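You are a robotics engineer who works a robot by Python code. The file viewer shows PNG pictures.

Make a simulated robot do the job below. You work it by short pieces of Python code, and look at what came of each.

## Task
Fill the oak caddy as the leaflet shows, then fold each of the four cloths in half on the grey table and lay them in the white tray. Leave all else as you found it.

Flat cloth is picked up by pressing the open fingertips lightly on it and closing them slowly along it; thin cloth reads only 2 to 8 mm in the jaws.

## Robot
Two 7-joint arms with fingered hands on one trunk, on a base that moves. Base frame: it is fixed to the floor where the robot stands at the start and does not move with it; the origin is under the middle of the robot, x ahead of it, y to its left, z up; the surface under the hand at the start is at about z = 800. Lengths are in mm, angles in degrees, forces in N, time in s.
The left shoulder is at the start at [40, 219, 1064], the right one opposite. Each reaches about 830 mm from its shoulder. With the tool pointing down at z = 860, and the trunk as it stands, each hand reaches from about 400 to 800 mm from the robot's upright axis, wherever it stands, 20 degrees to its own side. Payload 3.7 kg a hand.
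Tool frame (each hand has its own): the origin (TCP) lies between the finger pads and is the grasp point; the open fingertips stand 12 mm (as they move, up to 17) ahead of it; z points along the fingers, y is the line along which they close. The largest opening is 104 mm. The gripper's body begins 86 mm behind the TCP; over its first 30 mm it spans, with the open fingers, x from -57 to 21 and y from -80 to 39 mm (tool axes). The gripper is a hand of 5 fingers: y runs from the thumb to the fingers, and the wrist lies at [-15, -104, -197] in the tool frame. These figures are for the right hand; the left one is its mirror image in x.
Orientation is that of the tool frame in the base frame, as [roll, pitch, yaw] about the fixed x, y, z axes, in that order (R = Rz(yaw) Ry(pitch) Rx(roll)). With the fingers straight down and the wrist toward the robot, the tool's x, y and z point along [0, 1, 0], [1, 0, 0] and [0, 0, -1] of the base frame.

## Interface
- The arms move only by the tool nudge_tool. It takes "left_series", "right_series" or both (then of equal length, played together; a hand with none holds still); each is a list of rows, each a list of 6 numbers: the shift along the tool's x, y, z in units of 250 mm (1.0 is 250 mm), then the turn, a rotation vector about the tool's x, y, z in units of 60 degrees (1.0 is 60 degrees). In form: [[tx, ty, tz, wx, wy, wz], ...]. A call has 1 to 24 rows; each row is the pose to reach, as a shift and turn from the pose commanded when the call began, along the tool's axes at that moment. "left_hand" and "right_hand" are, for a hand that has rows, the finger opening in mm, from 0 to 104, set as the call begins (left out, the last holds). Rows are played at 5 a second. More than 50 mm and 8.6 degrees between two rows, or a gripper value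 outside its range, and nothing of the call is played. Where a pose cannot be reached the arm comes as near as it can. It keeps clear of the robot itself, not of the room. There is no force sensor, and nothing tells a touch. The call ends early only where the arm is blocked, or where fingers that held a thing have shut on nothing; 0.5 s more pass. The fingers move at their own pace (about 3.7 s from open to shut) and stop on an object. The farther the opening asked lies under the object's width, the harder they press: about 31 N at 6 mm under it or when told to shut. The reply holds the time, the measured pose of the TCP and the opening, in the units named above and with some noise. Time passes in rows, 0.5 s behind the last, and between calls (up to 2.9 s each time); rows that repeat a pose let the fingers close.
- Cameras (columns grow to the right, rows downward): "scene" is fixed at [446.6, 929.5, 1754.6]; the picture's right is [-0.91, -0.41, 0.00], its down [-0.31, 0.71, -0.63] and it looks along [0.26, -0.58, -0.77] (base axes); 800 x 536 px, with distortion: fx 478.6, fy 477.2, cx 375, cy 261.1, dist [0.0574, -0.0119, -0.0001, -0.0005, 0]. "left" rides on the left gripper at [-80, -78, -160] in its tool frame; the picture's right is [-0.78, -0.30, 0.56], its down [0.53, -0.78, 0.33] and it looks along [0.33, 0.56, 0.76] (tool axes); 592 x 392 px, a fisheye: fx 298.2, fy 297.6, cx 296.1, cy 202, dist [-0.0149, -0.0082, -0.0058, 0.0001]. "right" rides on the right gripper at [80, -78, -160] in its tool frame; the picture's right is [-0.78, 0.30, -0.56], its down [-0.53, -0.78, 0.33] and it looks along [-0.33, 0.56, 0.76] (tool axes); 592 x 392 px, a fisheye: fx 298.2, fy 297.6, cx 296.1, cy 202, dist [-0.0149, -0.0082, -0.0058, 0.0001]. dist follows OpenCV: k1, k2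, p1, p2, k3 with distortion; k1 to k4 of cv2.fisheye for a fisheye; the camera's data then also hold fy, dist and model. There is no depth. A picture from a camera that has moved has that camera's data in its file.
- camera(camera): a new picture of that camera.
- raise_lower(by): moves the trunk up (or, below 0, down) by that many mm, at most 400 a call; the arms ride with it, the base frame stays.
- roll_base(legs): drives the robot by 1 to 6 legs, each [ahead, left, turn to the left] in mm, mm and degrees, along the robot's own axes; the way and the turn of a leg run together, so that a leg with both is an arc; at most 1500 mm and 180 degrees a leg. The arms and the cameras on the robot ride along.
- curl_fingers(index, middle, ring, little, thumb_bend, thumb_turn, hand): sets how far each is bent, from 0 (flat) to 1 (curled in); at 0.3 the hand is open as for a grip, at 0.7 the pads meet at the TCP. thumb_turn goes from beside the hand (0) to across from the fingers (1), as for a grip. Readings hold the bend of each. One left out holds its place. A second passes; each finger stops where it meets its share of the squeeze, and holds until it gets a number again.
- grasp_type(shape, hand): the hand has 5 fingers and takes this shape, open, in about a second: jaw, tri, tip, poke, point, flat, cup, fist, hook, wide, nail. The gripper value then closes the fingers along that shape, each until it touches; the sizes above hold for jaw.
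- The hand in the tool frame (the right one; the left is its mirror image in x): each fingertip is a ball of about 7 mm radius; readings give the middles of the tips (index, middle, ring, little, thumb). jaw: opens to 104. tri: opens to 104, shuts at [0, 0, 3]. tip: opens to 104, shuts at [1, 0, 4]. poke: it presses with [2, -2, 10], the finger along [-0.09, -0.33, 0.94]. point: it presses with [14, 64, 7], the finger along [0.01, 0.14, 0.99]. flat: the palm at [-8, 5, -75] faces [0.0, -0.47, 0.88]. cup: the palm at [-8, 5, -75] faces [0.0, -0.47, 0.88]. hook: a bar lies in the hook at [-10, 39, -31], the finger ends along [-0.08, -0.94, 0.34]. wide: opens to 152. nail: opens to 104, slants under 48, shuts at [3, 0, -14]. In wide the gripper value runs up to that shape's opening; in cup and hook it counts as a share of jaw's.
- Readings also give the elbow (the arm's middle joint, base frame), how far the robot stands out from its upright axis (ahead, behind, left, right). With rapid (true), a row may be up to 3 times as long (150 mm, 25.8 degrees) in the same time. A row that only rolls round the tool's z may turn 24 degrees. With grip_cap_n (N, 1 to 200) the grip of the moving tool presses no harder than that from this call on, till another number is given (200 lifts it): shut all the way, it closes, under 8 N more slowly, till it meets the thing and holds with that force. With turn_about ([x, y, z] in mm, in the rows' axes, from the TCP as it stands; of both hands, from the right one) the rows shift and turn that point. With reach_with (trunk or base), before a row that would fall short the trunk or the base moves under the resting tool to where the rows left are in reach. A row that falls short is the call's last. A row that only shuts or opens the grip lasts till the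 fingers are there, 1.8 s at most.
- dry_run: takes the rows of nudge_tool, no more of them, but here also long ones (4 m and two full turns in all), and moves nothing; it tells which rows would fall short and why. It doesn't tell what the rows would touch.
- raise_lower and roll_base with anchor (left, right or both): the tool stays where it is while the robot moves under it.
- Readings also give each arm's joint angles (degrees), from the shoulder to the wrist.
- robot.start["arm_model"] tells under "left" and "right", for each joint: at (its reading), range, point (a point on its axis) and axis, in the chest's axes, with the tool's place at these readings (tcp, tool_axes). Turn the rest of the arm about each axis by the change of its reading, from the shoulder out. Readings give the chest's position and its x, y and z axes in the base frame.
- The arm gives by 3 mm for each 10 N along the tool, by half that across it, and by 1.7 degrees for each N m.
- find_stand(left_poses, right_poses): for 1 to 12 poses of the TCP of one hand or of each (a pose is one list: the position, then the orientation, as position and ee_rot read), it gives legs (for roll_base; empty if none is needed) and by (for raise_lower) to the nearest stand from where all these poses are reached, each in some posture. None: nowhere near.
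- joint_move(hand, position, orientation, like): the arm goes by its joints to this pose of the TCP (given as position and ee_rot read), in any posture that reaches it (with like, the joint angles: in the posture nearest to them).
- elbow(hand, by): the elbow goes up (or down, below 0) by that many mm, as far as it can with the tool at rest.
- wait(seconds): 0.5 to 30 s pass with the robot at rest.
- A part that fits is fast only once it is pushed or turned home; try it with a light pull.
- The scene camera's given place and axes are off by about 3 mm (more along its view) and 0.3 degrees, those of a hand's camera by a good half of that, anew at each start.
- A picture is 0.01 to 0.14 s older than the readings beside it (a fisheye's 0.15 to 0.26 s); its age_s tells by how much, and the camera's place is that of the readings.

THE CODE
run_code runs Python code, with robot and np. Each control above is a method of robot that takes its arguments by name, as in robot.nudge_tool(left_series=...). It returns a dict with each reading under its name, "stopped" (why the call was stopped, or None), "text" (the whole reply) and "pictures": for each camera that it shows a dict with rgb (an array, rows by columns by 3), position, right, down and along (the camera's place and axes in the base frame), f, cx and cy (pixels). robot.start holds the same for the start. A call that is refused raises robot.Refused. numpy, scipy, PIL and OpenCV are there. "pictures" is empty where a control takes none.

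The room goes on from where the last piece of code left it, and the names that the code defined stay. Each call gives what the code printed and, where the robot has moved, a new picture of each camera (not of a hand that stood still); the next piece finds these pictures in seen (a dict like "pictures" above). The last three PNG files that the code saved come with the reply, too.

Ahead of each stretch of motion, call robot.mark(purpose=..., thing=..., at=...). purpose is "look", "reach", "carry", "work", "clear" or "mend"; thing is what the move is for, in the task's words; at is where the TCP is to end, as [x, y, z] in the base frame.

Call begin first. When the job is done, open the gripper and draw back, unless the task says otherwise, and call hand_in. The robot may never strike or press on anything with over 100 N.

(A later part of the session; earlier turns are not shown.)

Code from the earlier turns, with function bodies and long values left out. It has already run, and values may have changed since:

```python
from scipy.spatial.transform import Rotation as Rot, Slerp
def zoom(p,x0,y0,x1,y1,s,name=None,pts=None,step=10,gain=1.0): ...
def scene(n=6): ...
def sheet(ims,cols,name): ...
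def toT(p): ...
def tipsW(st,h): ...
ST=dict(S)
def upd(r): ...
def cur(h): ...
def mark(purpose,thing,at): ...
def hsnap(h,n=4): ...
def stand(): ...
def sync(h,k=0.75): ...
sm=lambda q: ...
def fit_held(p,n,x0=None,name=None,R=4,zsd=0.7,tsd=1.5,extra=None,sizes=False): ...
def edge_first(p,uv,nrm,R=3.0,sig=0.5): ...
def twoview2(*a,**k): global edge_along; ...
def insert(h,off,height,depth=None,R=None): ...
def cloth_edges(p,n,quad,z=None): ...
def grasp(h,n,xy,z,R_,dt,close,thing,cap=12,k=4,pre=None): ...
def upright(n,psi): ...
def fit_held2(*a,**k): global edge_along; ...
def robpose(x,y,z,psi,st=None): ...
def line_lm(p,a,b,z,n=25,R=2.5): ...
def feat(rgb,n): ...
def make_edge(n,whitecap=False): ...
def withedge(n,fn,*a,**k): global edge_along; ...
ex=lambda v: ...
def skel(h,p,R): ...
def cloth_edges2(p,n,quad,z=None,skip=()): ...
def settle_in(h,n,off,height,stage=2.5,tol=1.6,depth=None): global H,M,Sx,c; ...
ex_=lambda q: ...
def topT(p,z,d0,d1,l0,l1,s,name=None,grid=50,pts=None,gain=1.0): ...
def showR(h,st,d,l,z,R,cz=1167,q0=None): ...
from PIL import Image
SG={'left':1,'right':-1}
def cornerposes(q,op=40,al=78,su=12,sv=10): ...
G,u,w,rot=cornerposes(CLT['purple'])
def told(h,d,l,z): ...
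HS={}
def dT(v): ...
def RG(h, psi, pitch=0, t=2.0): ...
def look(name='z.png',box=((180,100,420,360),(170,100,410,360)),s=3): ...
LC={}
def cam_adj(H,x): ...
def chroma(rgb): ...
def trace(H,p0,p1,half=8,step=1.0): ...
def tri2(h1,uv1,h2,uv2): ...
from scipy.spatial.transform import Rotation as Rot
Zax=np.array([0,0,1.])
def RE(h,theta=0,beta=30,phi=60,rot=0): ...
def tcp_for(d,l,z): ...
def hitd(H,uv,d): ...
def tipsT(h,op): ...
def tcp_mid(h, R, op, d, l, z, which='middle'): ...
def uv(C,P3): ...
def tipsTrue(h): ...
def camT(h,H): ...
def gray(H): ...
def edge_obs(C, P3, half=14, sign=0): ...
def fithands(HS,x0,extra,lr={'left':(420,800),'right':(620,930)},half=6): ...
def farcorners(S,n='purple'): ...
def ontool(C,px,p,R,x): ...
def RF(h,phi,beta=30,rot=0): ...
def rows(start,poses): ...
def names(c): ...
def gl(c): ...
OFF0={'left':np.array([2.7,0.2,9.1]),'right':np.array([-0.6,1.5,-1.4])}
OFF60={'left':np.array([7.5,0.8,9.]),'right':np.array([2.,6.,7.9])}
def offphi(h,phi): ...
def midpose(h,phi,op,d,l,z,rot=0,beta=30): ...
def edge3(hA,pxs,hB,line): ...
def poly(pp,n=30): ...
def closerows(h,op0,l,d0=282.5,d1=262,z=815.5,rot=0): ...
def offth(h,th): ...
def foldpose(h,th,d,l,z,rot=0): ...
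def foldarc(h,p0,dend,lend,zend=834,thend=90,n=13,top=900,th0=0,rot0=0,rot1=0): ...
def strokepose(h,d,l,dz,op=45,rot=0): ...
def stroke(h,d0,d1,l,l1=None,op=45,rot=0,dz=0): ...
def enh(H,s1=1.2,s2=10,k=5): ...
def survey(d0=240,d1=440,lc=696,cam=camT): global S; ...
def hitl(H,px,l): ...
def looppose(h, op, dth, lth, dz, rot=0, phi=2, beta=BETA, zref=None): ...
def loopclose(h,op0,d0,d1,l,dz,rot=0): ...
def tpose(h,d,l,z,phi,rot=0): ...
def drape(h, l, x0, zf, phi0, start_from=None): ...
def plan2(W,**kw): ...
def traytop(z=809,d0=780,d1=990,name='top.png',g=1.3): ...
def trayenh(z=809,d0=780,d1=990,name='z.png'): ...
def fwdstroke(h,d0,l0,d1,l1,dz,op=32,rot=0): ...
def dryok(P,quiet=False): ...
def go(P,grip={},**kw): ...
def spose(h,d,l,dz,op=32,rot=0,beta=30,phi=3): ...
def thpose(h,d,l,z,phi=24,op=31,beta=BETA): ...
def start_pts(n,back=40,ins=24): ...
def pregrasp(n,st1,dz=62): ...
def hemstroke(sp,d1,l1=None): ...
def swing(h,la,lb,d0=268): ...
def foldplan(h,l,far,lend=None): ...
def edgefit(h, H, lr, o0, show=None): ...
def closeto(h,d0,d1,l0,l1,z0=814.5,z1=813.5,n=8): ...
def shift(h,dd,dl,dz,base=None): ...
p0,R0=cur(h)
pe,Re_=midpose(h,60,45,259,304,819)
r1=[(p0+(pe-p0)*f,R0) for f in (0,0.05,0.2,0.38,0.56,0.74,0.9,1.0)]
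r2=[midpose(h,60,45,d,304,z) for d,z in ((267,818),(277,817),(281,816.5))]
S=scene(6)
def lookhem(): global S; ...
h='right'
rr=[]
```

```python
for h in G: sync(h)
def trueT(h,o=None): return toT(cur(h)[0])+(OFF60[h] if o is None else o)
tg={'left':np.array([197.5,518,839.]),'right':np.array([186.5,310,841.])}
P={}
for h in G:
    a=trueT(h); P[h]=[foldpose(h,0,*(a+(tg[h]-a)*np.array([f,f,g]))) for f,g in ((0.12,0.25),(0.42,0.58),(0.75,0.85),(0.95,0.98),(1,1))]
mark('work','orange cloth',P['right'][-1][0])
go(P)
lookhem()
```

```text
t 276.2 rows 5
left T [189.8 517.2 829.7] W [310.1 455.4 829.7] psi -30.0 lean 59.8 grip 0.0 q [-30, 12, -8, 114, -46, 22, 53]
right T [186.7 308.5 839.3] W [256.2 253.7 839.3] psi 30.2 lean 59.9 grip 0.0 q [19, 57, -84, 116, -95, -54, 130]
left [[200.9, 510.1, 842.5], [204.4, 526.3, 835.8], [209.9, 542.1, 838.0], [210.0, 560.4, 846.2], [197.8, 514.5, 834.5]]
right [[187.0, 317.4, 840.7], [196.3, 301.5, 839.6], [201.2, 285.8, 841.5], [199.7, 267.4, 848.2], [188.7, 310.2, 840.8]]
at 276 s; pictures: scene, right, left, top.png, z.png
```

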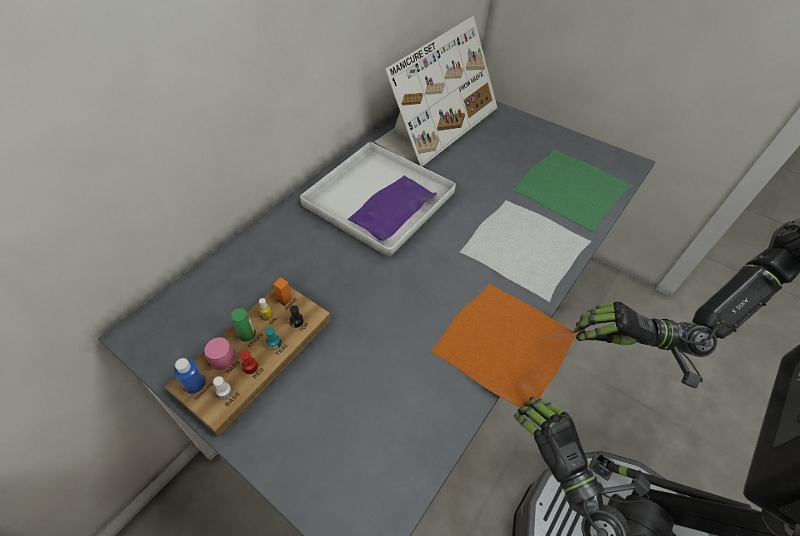

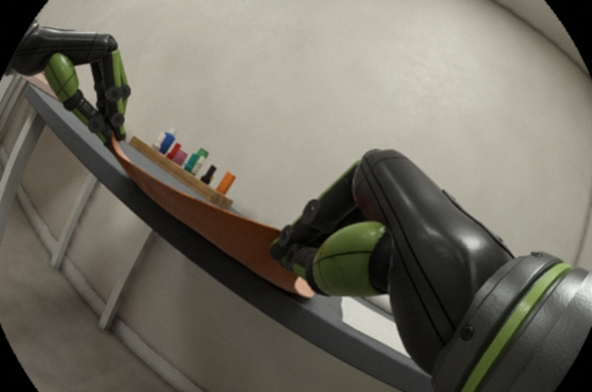

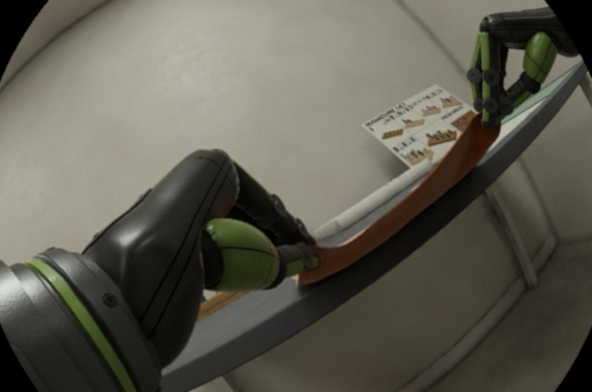

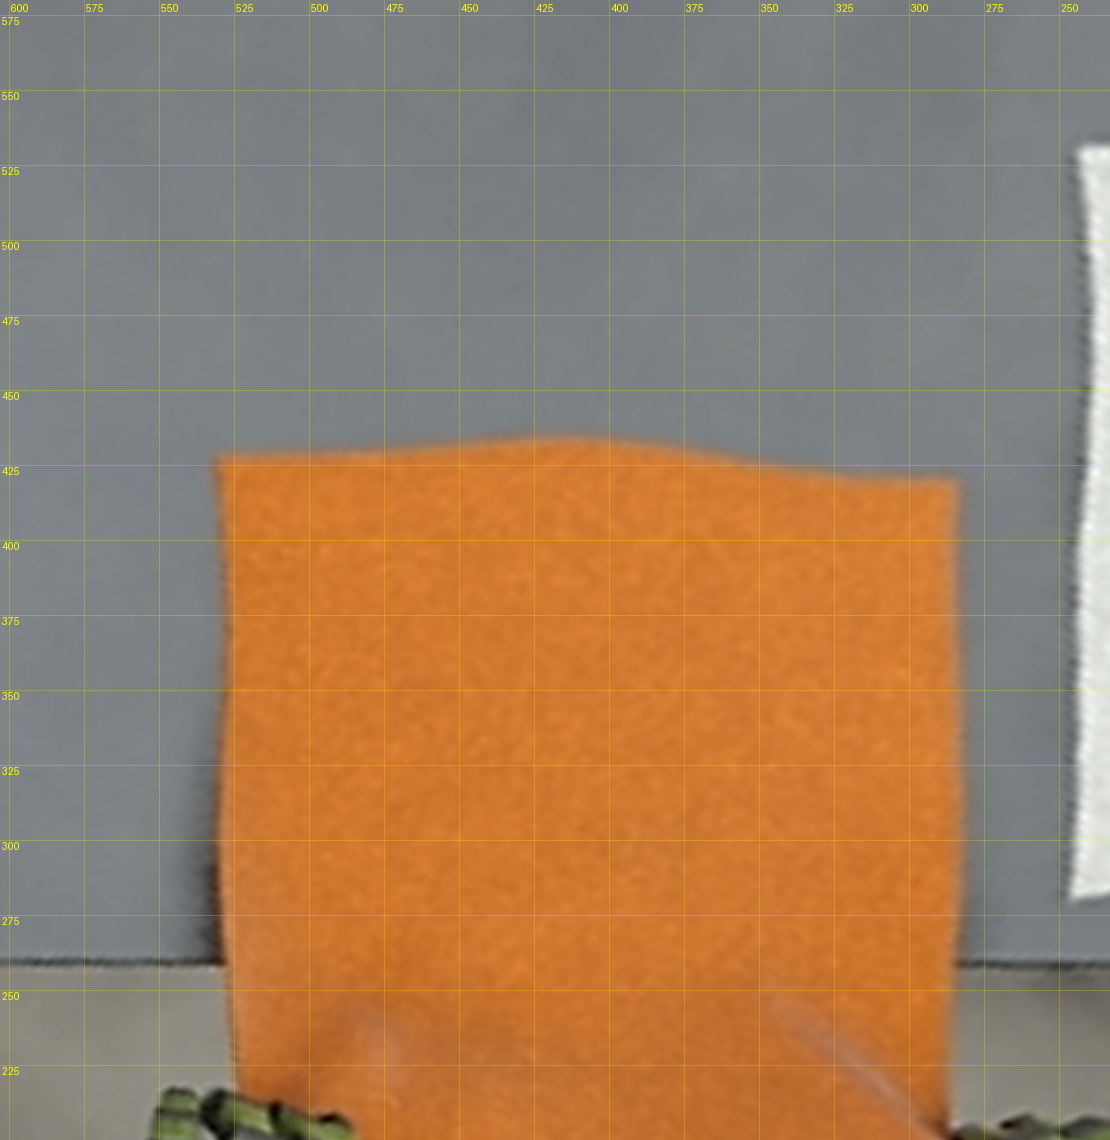

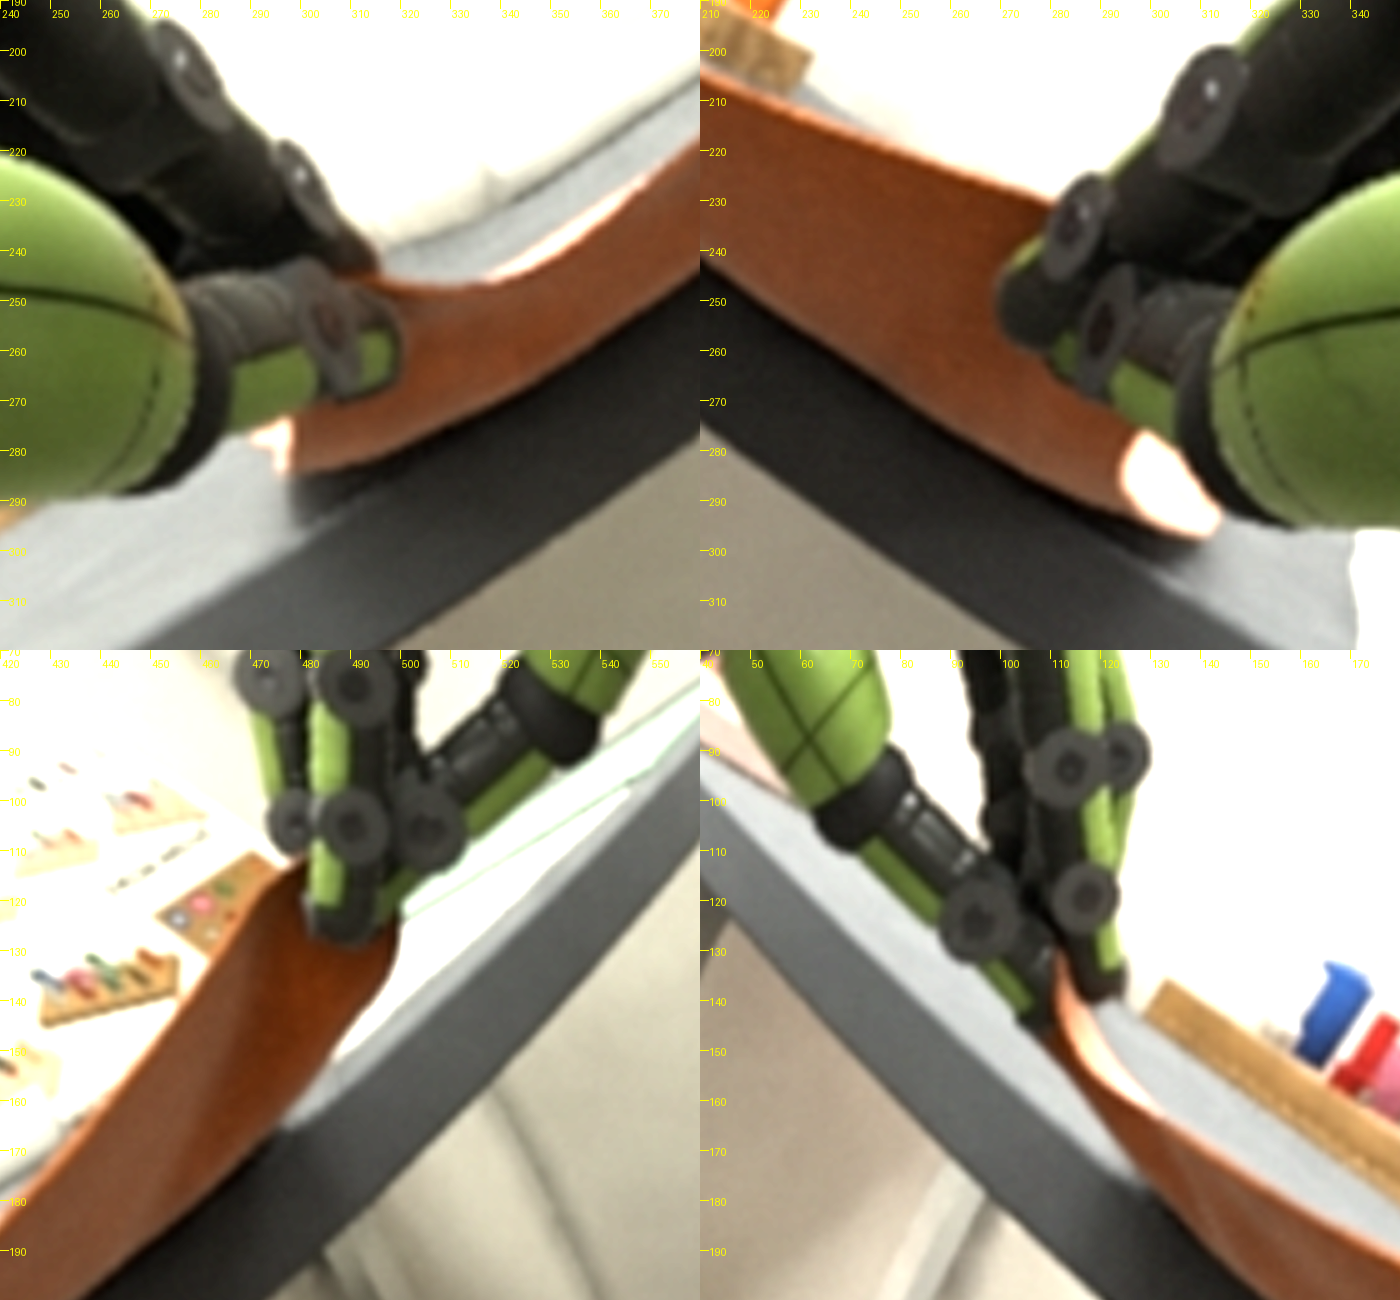

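```python
P={'left':foldarc('left',trueT('left'),411,509.5,top=905),'right':foldarc('right',trueT('right'),406,297.5,top=905)}
mark('work','orange cloth',P['right'][-1][0])
go(P)
OFF=dict(OFF0)
def lookfold(d0=250,d1=480):
    global S
    lc=int(stand()[1])
    S=scene(6); topT(S,806,d0,d1+20,lc-185,lc+185,3,'top.png',grid=25,gain=1.3)
    for h in G: hsnap(h,1); HS[h]=hsnap(h,4); LC[h]=camT(h,HS[h])
    sheet([Image.fromarray(np.clip(HS[h]['rgb']*1.4,0,255).astype(np.uint8)).resize((888,588),Image.LANCZOS) for h in G],2,'z.png')
    for h in G: print(h,np.round([toT(p)+OFF[h] for p in tipsW(ST,h)],1).tolist())
lookfold()
```

```text
t 280.1 rows 13
left T [408.8 509.4 827.6] W [520.6 394.5 827.6] psi -16.1 lean 41.5 grip 0.0 q [64, 20, -62, 47, 86, -69, 18]
right T [406.9 295.7 835.9] W [466.7 187.7 835.9] psi 16.0 lean 41.5 grip 0.0 q [77, 25, -96, 47, 119, -58, 12]
left [[416.5, 497.6, 830.0], [405.1, 520.3, 831.5], [408.7, 534.0, 822.9], [418.4, 552.0, 821.4], [412.2, 506.7, 832.8]]
right [[405.8, 304.7, 834.2], [406.6, 289.6, 824.5], [406.4, 273.1, 819.9], [413.0, 254.6, 821.4], [407.9, 296.1, 832.4]]
at 280 s; pictures: scene, right, left, top.png, z.png
```

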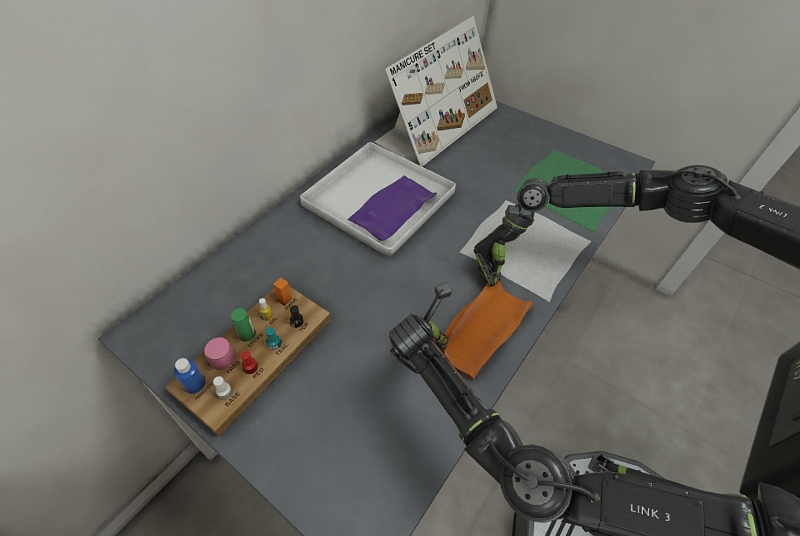

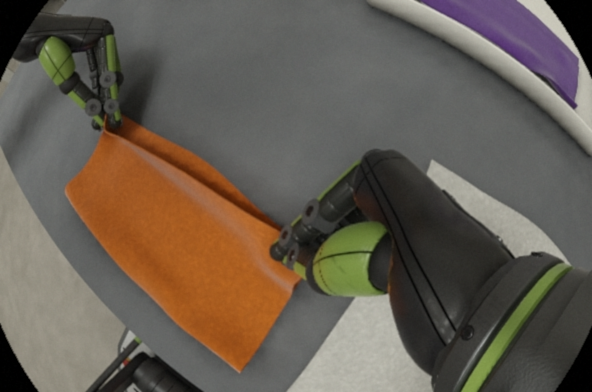

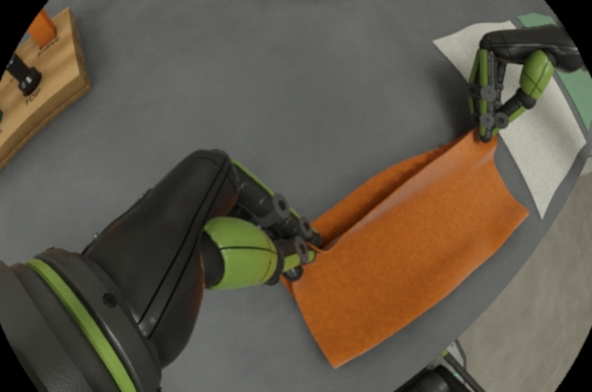

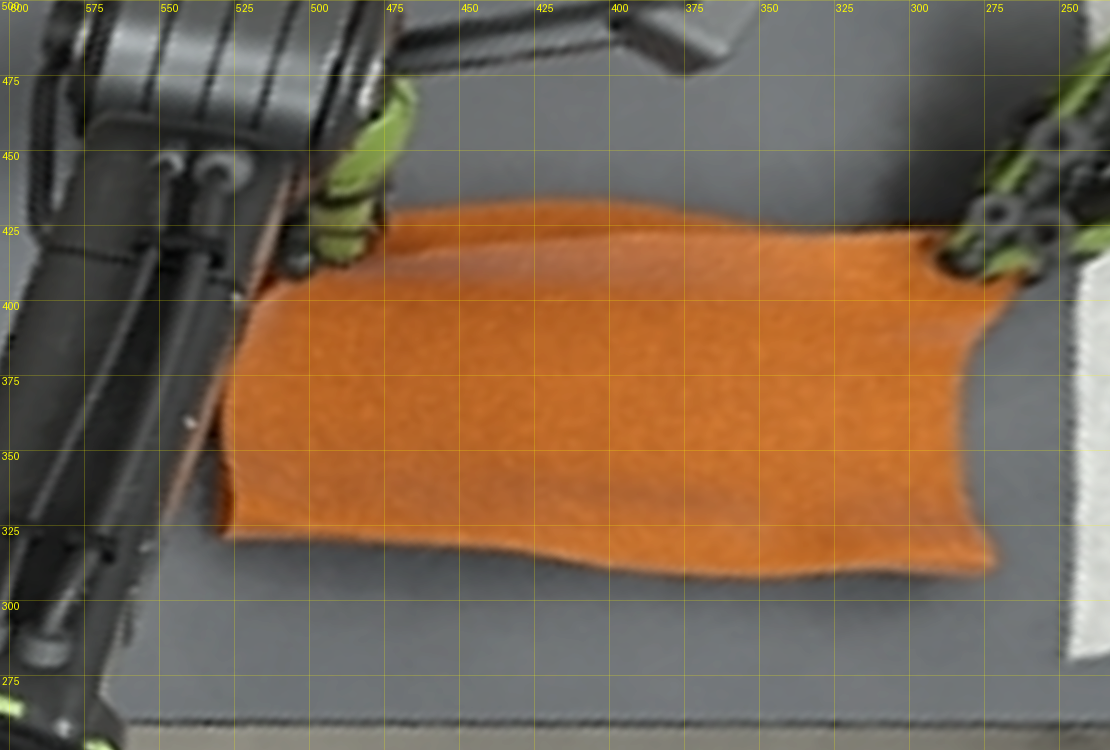

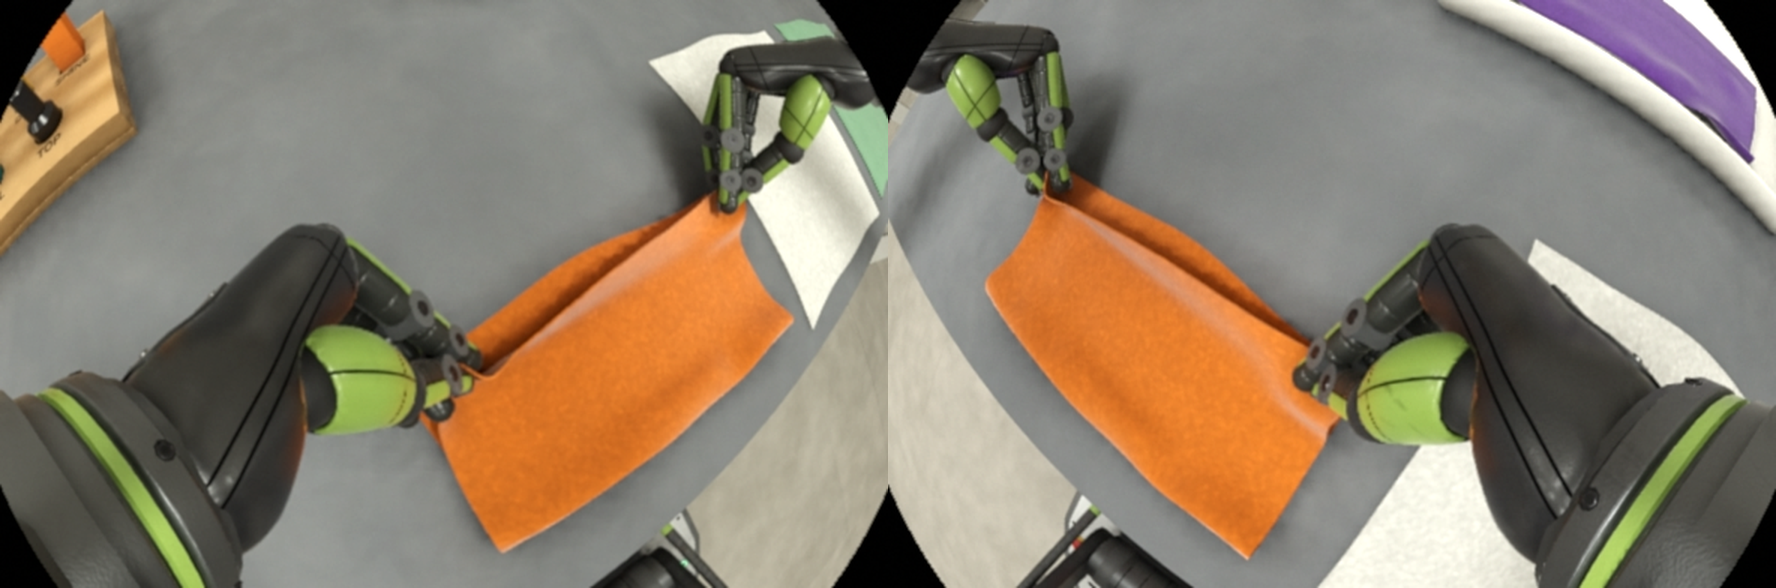

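```python
sheet([zoom(HS['left'],250,200,350,300,7,gain=1.8),zoom(HS['right'],240,200,340,300,7,gain=1.8),zoom(HS['left'],440,90,530,180,7.7,gain=1.8),zoom(HS['right'],60,80,150,170,7.7,gain=1.8)],2,'z.png')
print({k:v for k,v in ST.items() if 'bend' in k or 'finger' in k.lower()})
print(tri2('left',(336,367),'right',(66,190)),tri2('left',(528,212),'right',(241,371)))
```

```text
{'left_bend': [0.63, 0.74, 0.73, 0.72, 0.7, 1.0], 'left_fingertips': [[-8.4, 9.1, 5.8], [10.5, -7.1, 0.5], [26.7, -3.7, -0.8], [43.0, 0.8, -12.3], [-1.9, 1.9, 1.9]], 'right_bend': [0.71, 0.71, 0.72, 0.72, 0.7, 1.0], 'right_fingertips': [[6.3, 1.5, 3.7], [-11.6, 2.7, 4.0], [-28.2, 0.4, 0.4], [-43.4, 0.9, -12.1], [-2.1, 2.0, 0.3]]}
(array([325.2, 531.9, 815.6]), np.float64(0.7)) (array([307.1, 282.3, 810.2]), np.float64(0.8))
at 280 s; pictures: z.png
```

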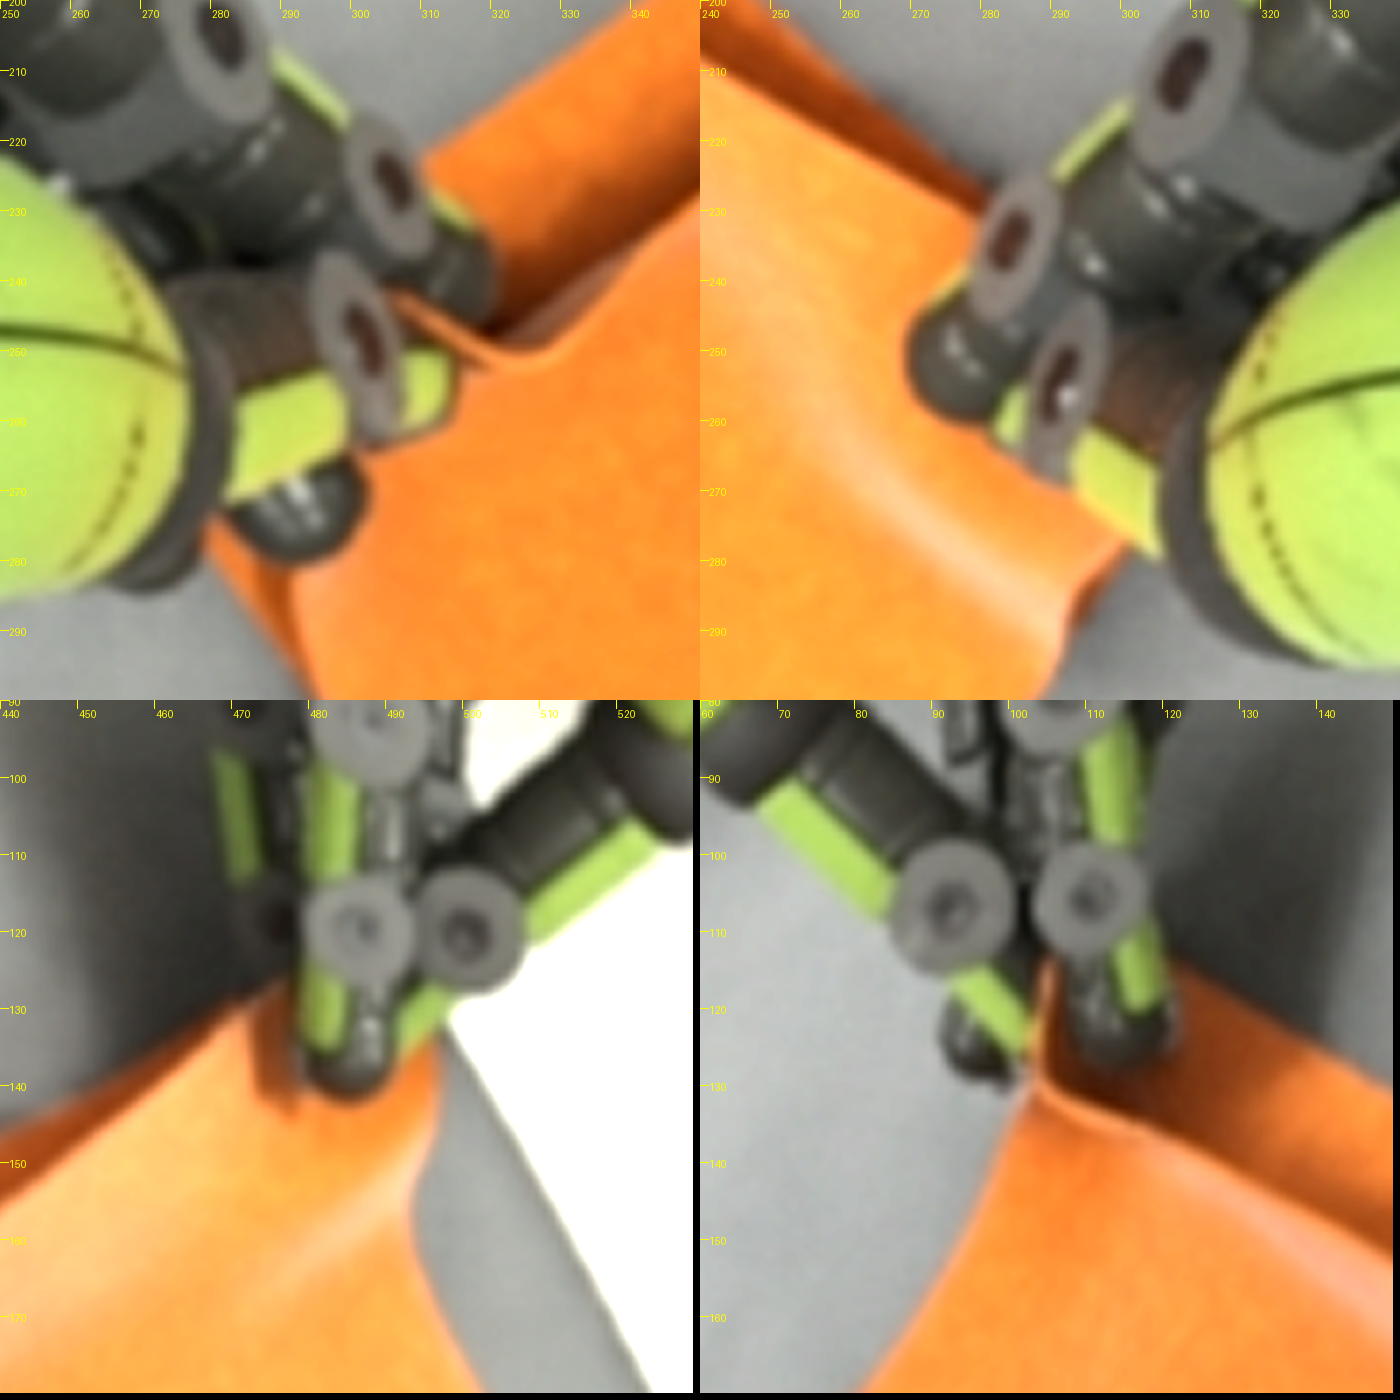

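```python
sheet([zoom(S,430,325,500,390,10,gain=1.6),zoom(HS['left'],270,260,380,375,6,gain=1.5),zoom(HS['right'],55,105,135,205,7,gain=1.5),zoom(HS['left'],460,120,540,225,6.6,gain=1.5)],2,'z.png')
sheet([topT(LC['left'],806,280,460,380,560,4,None,grid=25,gain=1.4),topT(LC['right'],806,280,460,260,440,4,None,grid=25,gain=1.4)],2,'top.png')
print({h:toT(LC[h]['position']) for h in G},toT(S['position']))
```

```text
{'left': array([ 423.9,  529.4, 1027.6]), 'right': array([ 419.5,  277.1, 1027.8])} [ 207.4 1011.9 1753.2]
at 280 s; pictures: z.png, top.png
```

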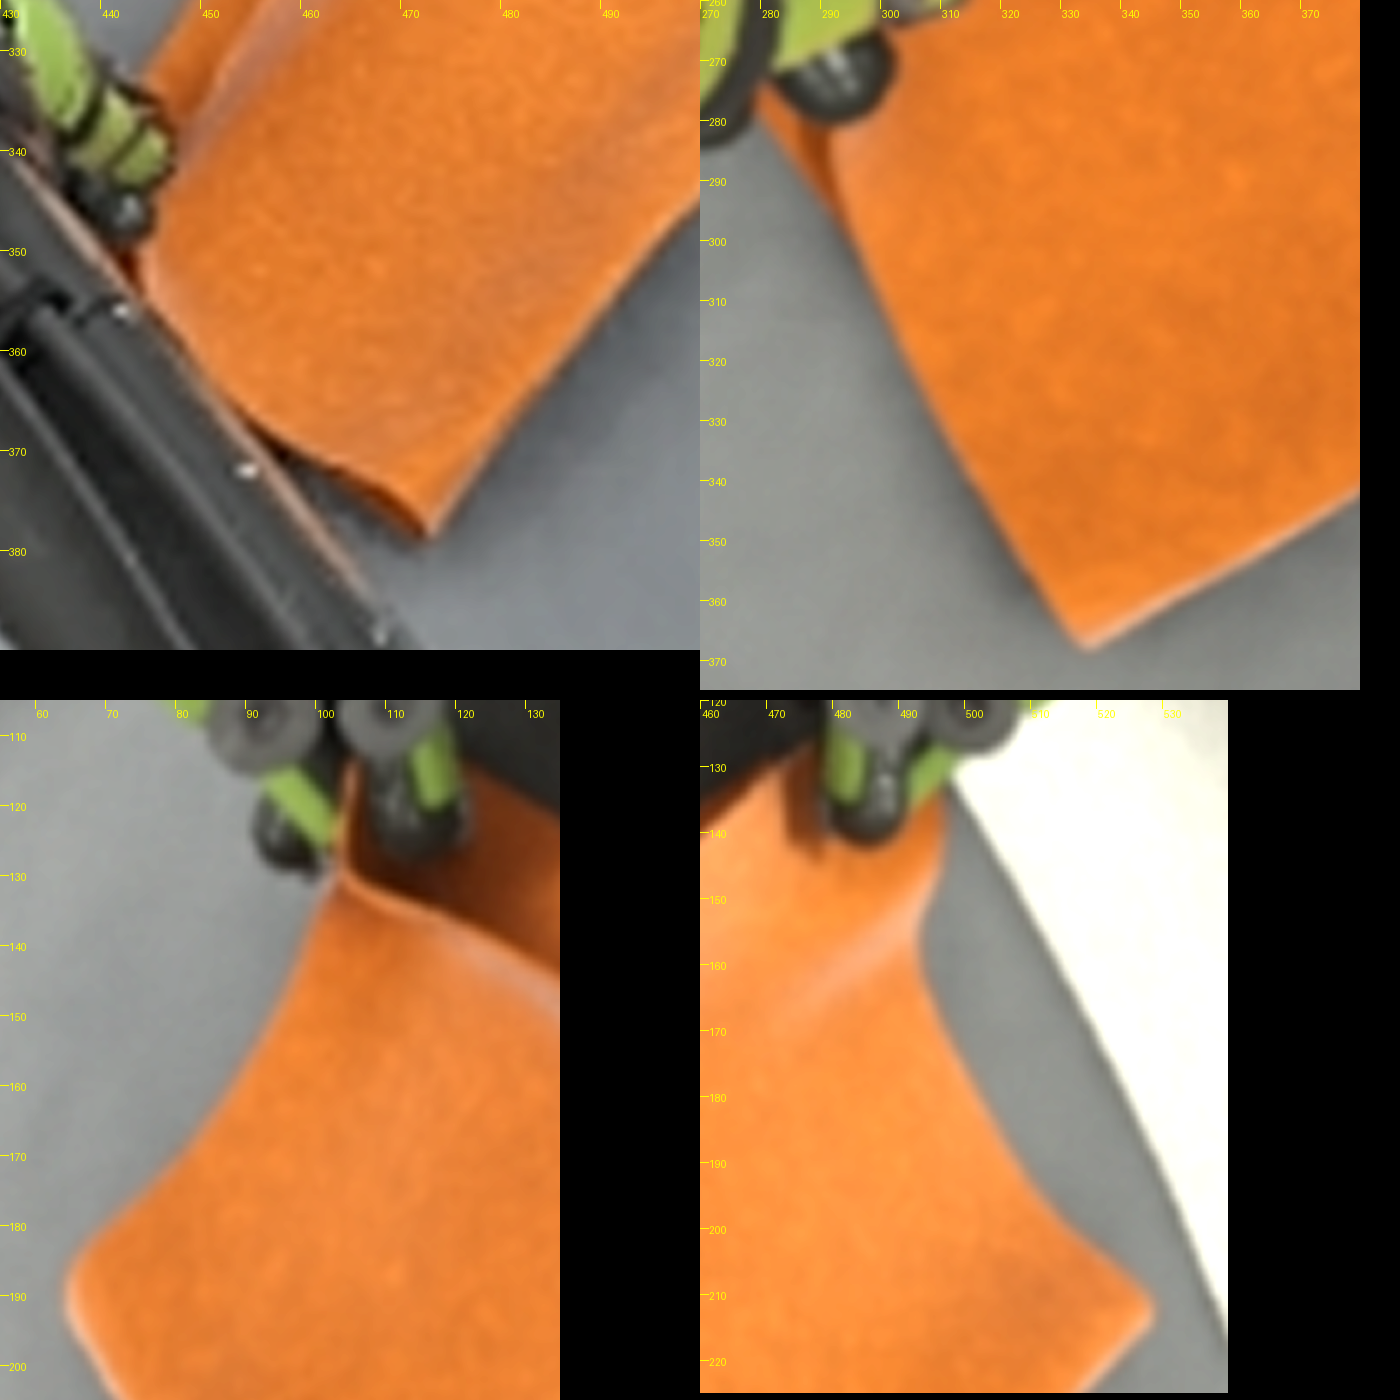

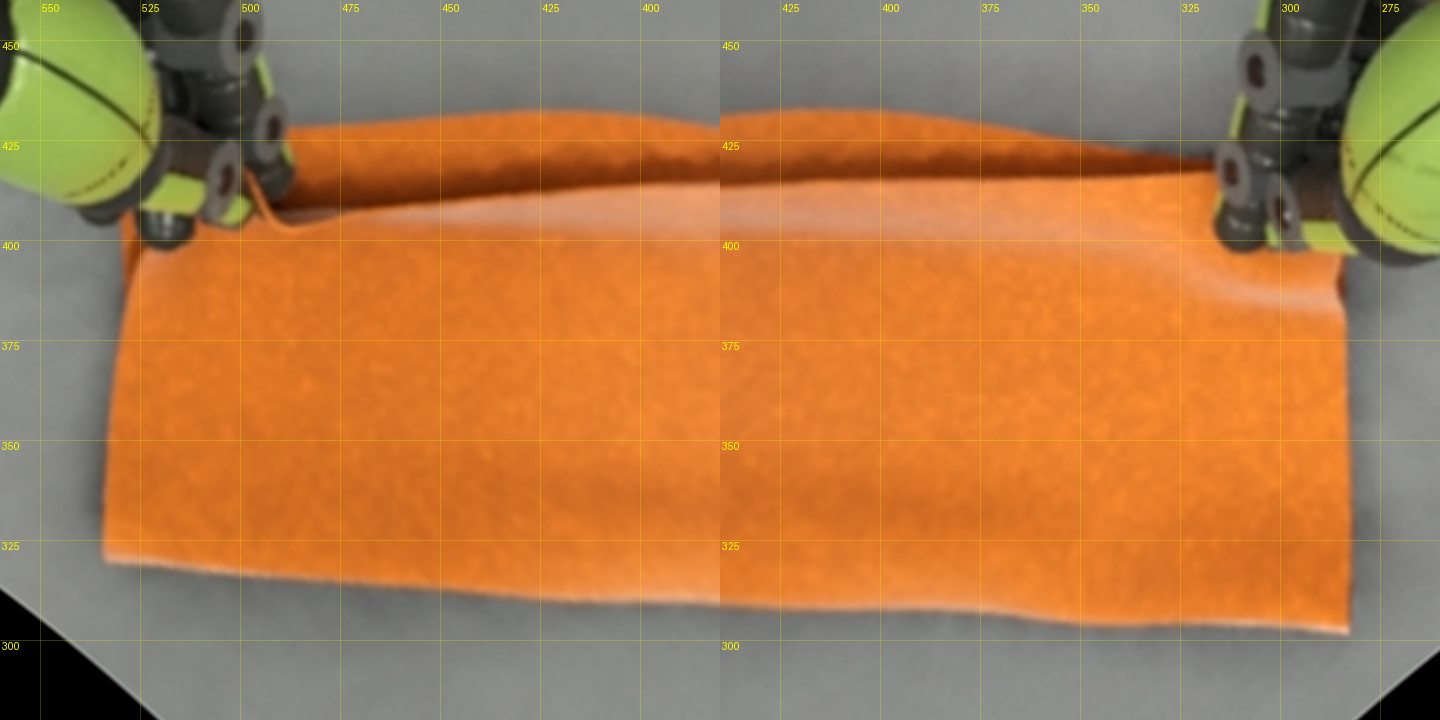

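```python
P={'left':[shift('left',-9*f,2*f,0) for f in (0.35,0.85,1)],'right':[shift('right',-3*f,-1.5*f,0) for f in (0.35,0.85,1)]}
mark('work','orange cloth',P['right'][-1][0])
go(P)
mark('clear','orange cloth',P['right'][-1][0])
r=upd(robot.curl_fingers(hand='left',index=0.5,thumb_bend=0.64)); print(r['stopped'],ST['left_bend'],ST['left_fingertips'])
r=upd(robot.curl_fingers(hand='right',middle=0.56,thumb_bend=0.64)); print(r['stopped'],ST['right_bend'],ST['right_fingertips'])
lookfold()
sheet([zoom(HS['left'],250,190,360,300,6.4,gain=1.8),zoom(HS['right'],230,190,340,300,6.4,gain=1.8),zoom(HS['left'],440,90,530,180,7.7,gain=1.8),zoom(HS['right'],60,80,150,170,7.7,gain=1.8)],2,'z.png')
```

```text
t 280.9 rows 3
left T [399.2 510.2 827.9] W [511.5 397.6 827.9] psi -16.1 lean 41.5 grip 0.0 q [62, 22, -62, 51, 86, -68, 20]
right T [404.  294.5 835.3] W [463.6 187.2 835.3] psi 16.0 lean 41.5 grip 0.0 q [77, 26, -96, 48, 118, -57, 13]
None [0.52, 0.75, 0.73, 0.72, 0.65, 1.0] [[-5.0, 23.2, 7.6], [9.4, -9.2, -0.6], [26.7, -3.7, -0.8], [43.0, 0.8, -12.3], [-0.9, -11.5, 1.7]]
None [0.76, 0.56, 0.72, 0.72, 0.64, 1.0] [[4.2, -15.2, -4.5], [-10.2, 25.2, 3.9], [-28.2, 0.4, 0.4], [-43.4, 0.9, -12.1], [-8.0, -14.2, 1.6]]
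left [[437.6, 492.0, 813.6], [395.1, 521.8, 831.7], [399.2, 535.5, 823.3], [408.8, 553.5, 821.7], [387.1, 513.9, 838.5]]
right [[392.6, 293.4, 845.8], [423.3, 294.6, 814.7], [403.5, 271.4, 819.1], [410.2, 252.9, 820.6], [390.3, 285.7, 834.7]]
at 283 s; pictures: scene, right, left, top.png, z.png
```

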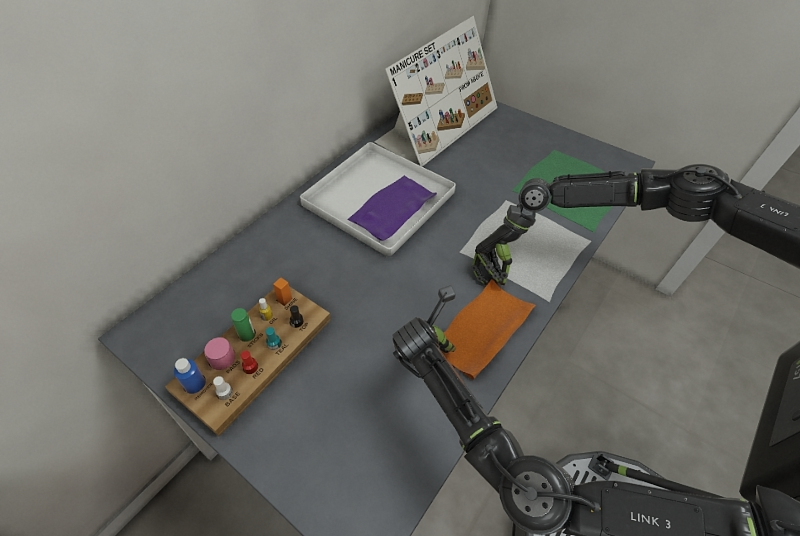

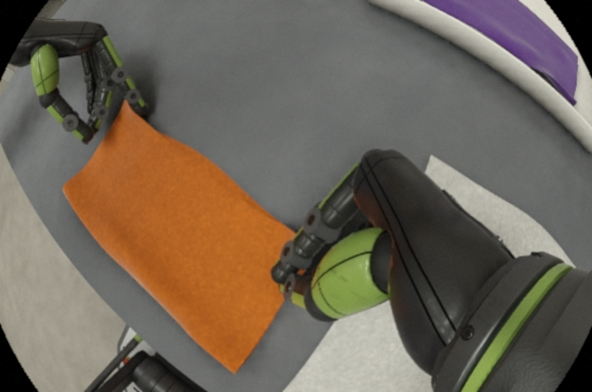

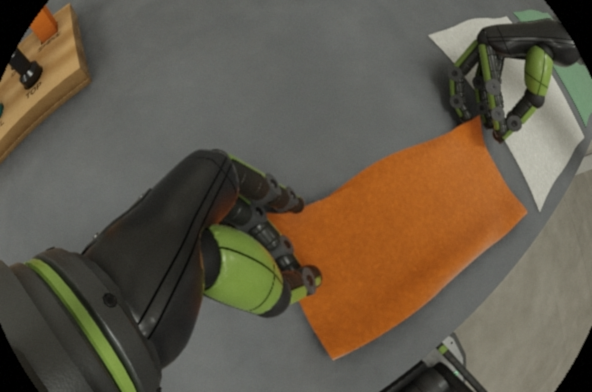

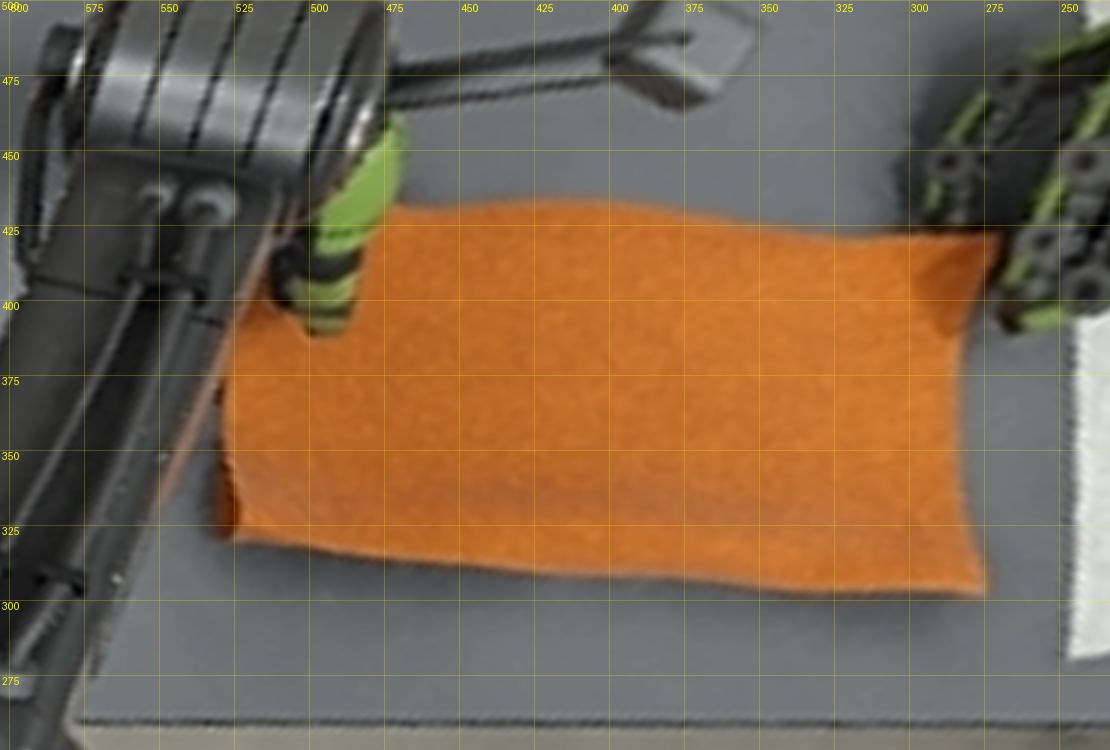

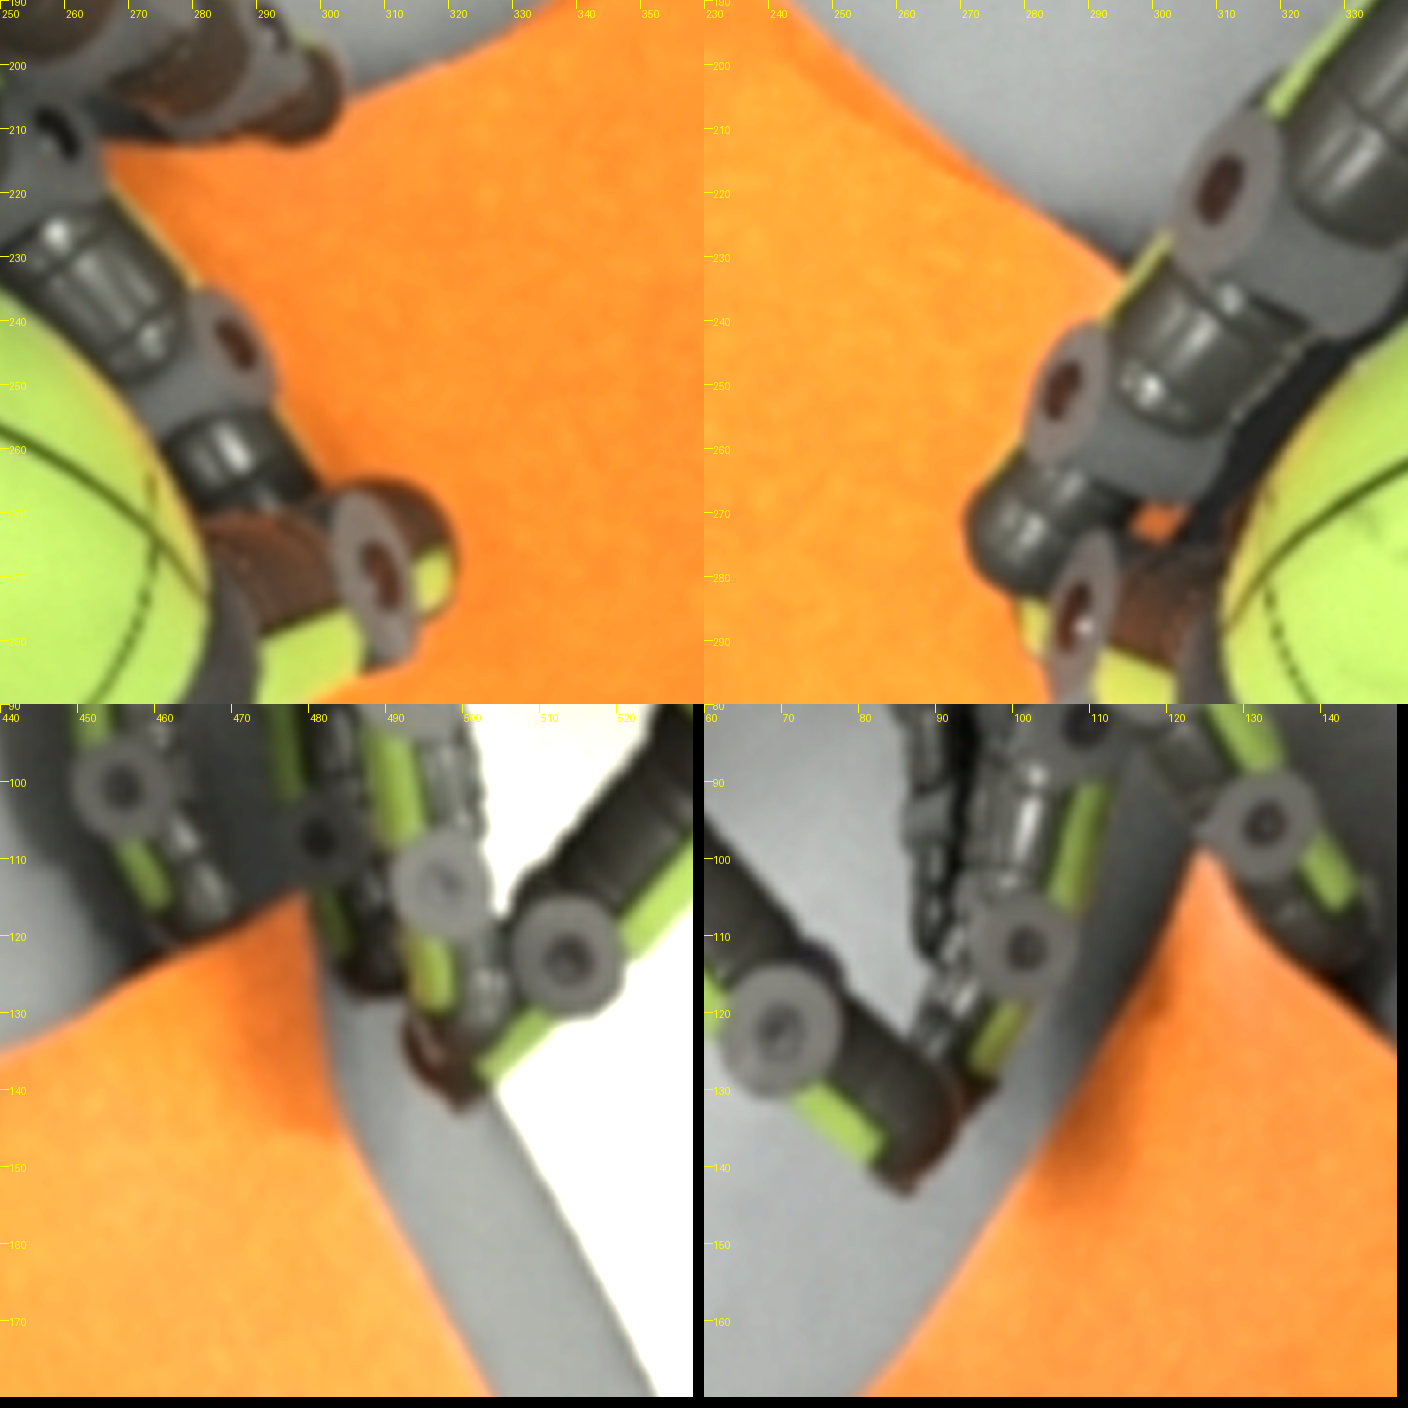

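```python
def fold_exit(h,steps,rot=0):
    a=trueT(h,OFF0[h]); return [foldpose(h,90+th,a[0]+d,a[1],a[2]+z,rot) for d,z,th in steps]
EX=((3,1,0),(8,3,-1),(13,8,-4),(16,18,-10),(14,32,-17))
P1={h:fold_exit(h,EX) for h in G}
CR={'left':(320,533),'right':(302,283)}
hov={h:looppose(h,45,CR[h][0]-13,CR[h][1]-SG[h]*19,45,rot=3) for h in G}
print(SG)
mark('clear','orange cloth',P1['right'][-1][0])
go(P1)
P2=plan2({h:[(0.5*(cur(h)[0]+hov[h][0])+Zax*12,Slerp([0,1],Rot.from_matrix([cur(h)[1],hov[h][1]]))(0.5).as_matrix()),hov[h]] for h in G})
mark('reach','orange cloth',hov['right'][0])
go(P2,{'left':45,'right':45})
survey(260,460,408)
topT(S,806,250,500,233,603,3,'z.png',grid=25,gain=1.3)
```

```text
{'left': 1, 'right': -1}
t 285.6 rows 5
left T [413.3 511.4 860.3] W [525.4 395.3 860.3] psi -14.7 lean 30.3 grip 50.7 q [61, 31, -63, 71, 78, -56, 27]
right T [417.1 294.4 868.1] W [476.2 183.9 868.1] psi 14.7 lean 30.5 grip 0.0 q [82, 36, -101, 69, 110, -38, 19]
t 287.3 rows 6
left T [333.4 504.8 852.7] W [446.3 408.4 852.7] psi -16.9 lean 2.3 grip 43.5 q [60, 37, -76, 106, 35, -67, 55]
right T [317.  311.6 859.8] W [383.4 225.  859.8] psi 23.0 lean 2.2 grip 42.3 q [93, 40, -118, 110, 41, -45, 73]
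at 287 s; pictures: scene, right, left, top.png, z.png
```

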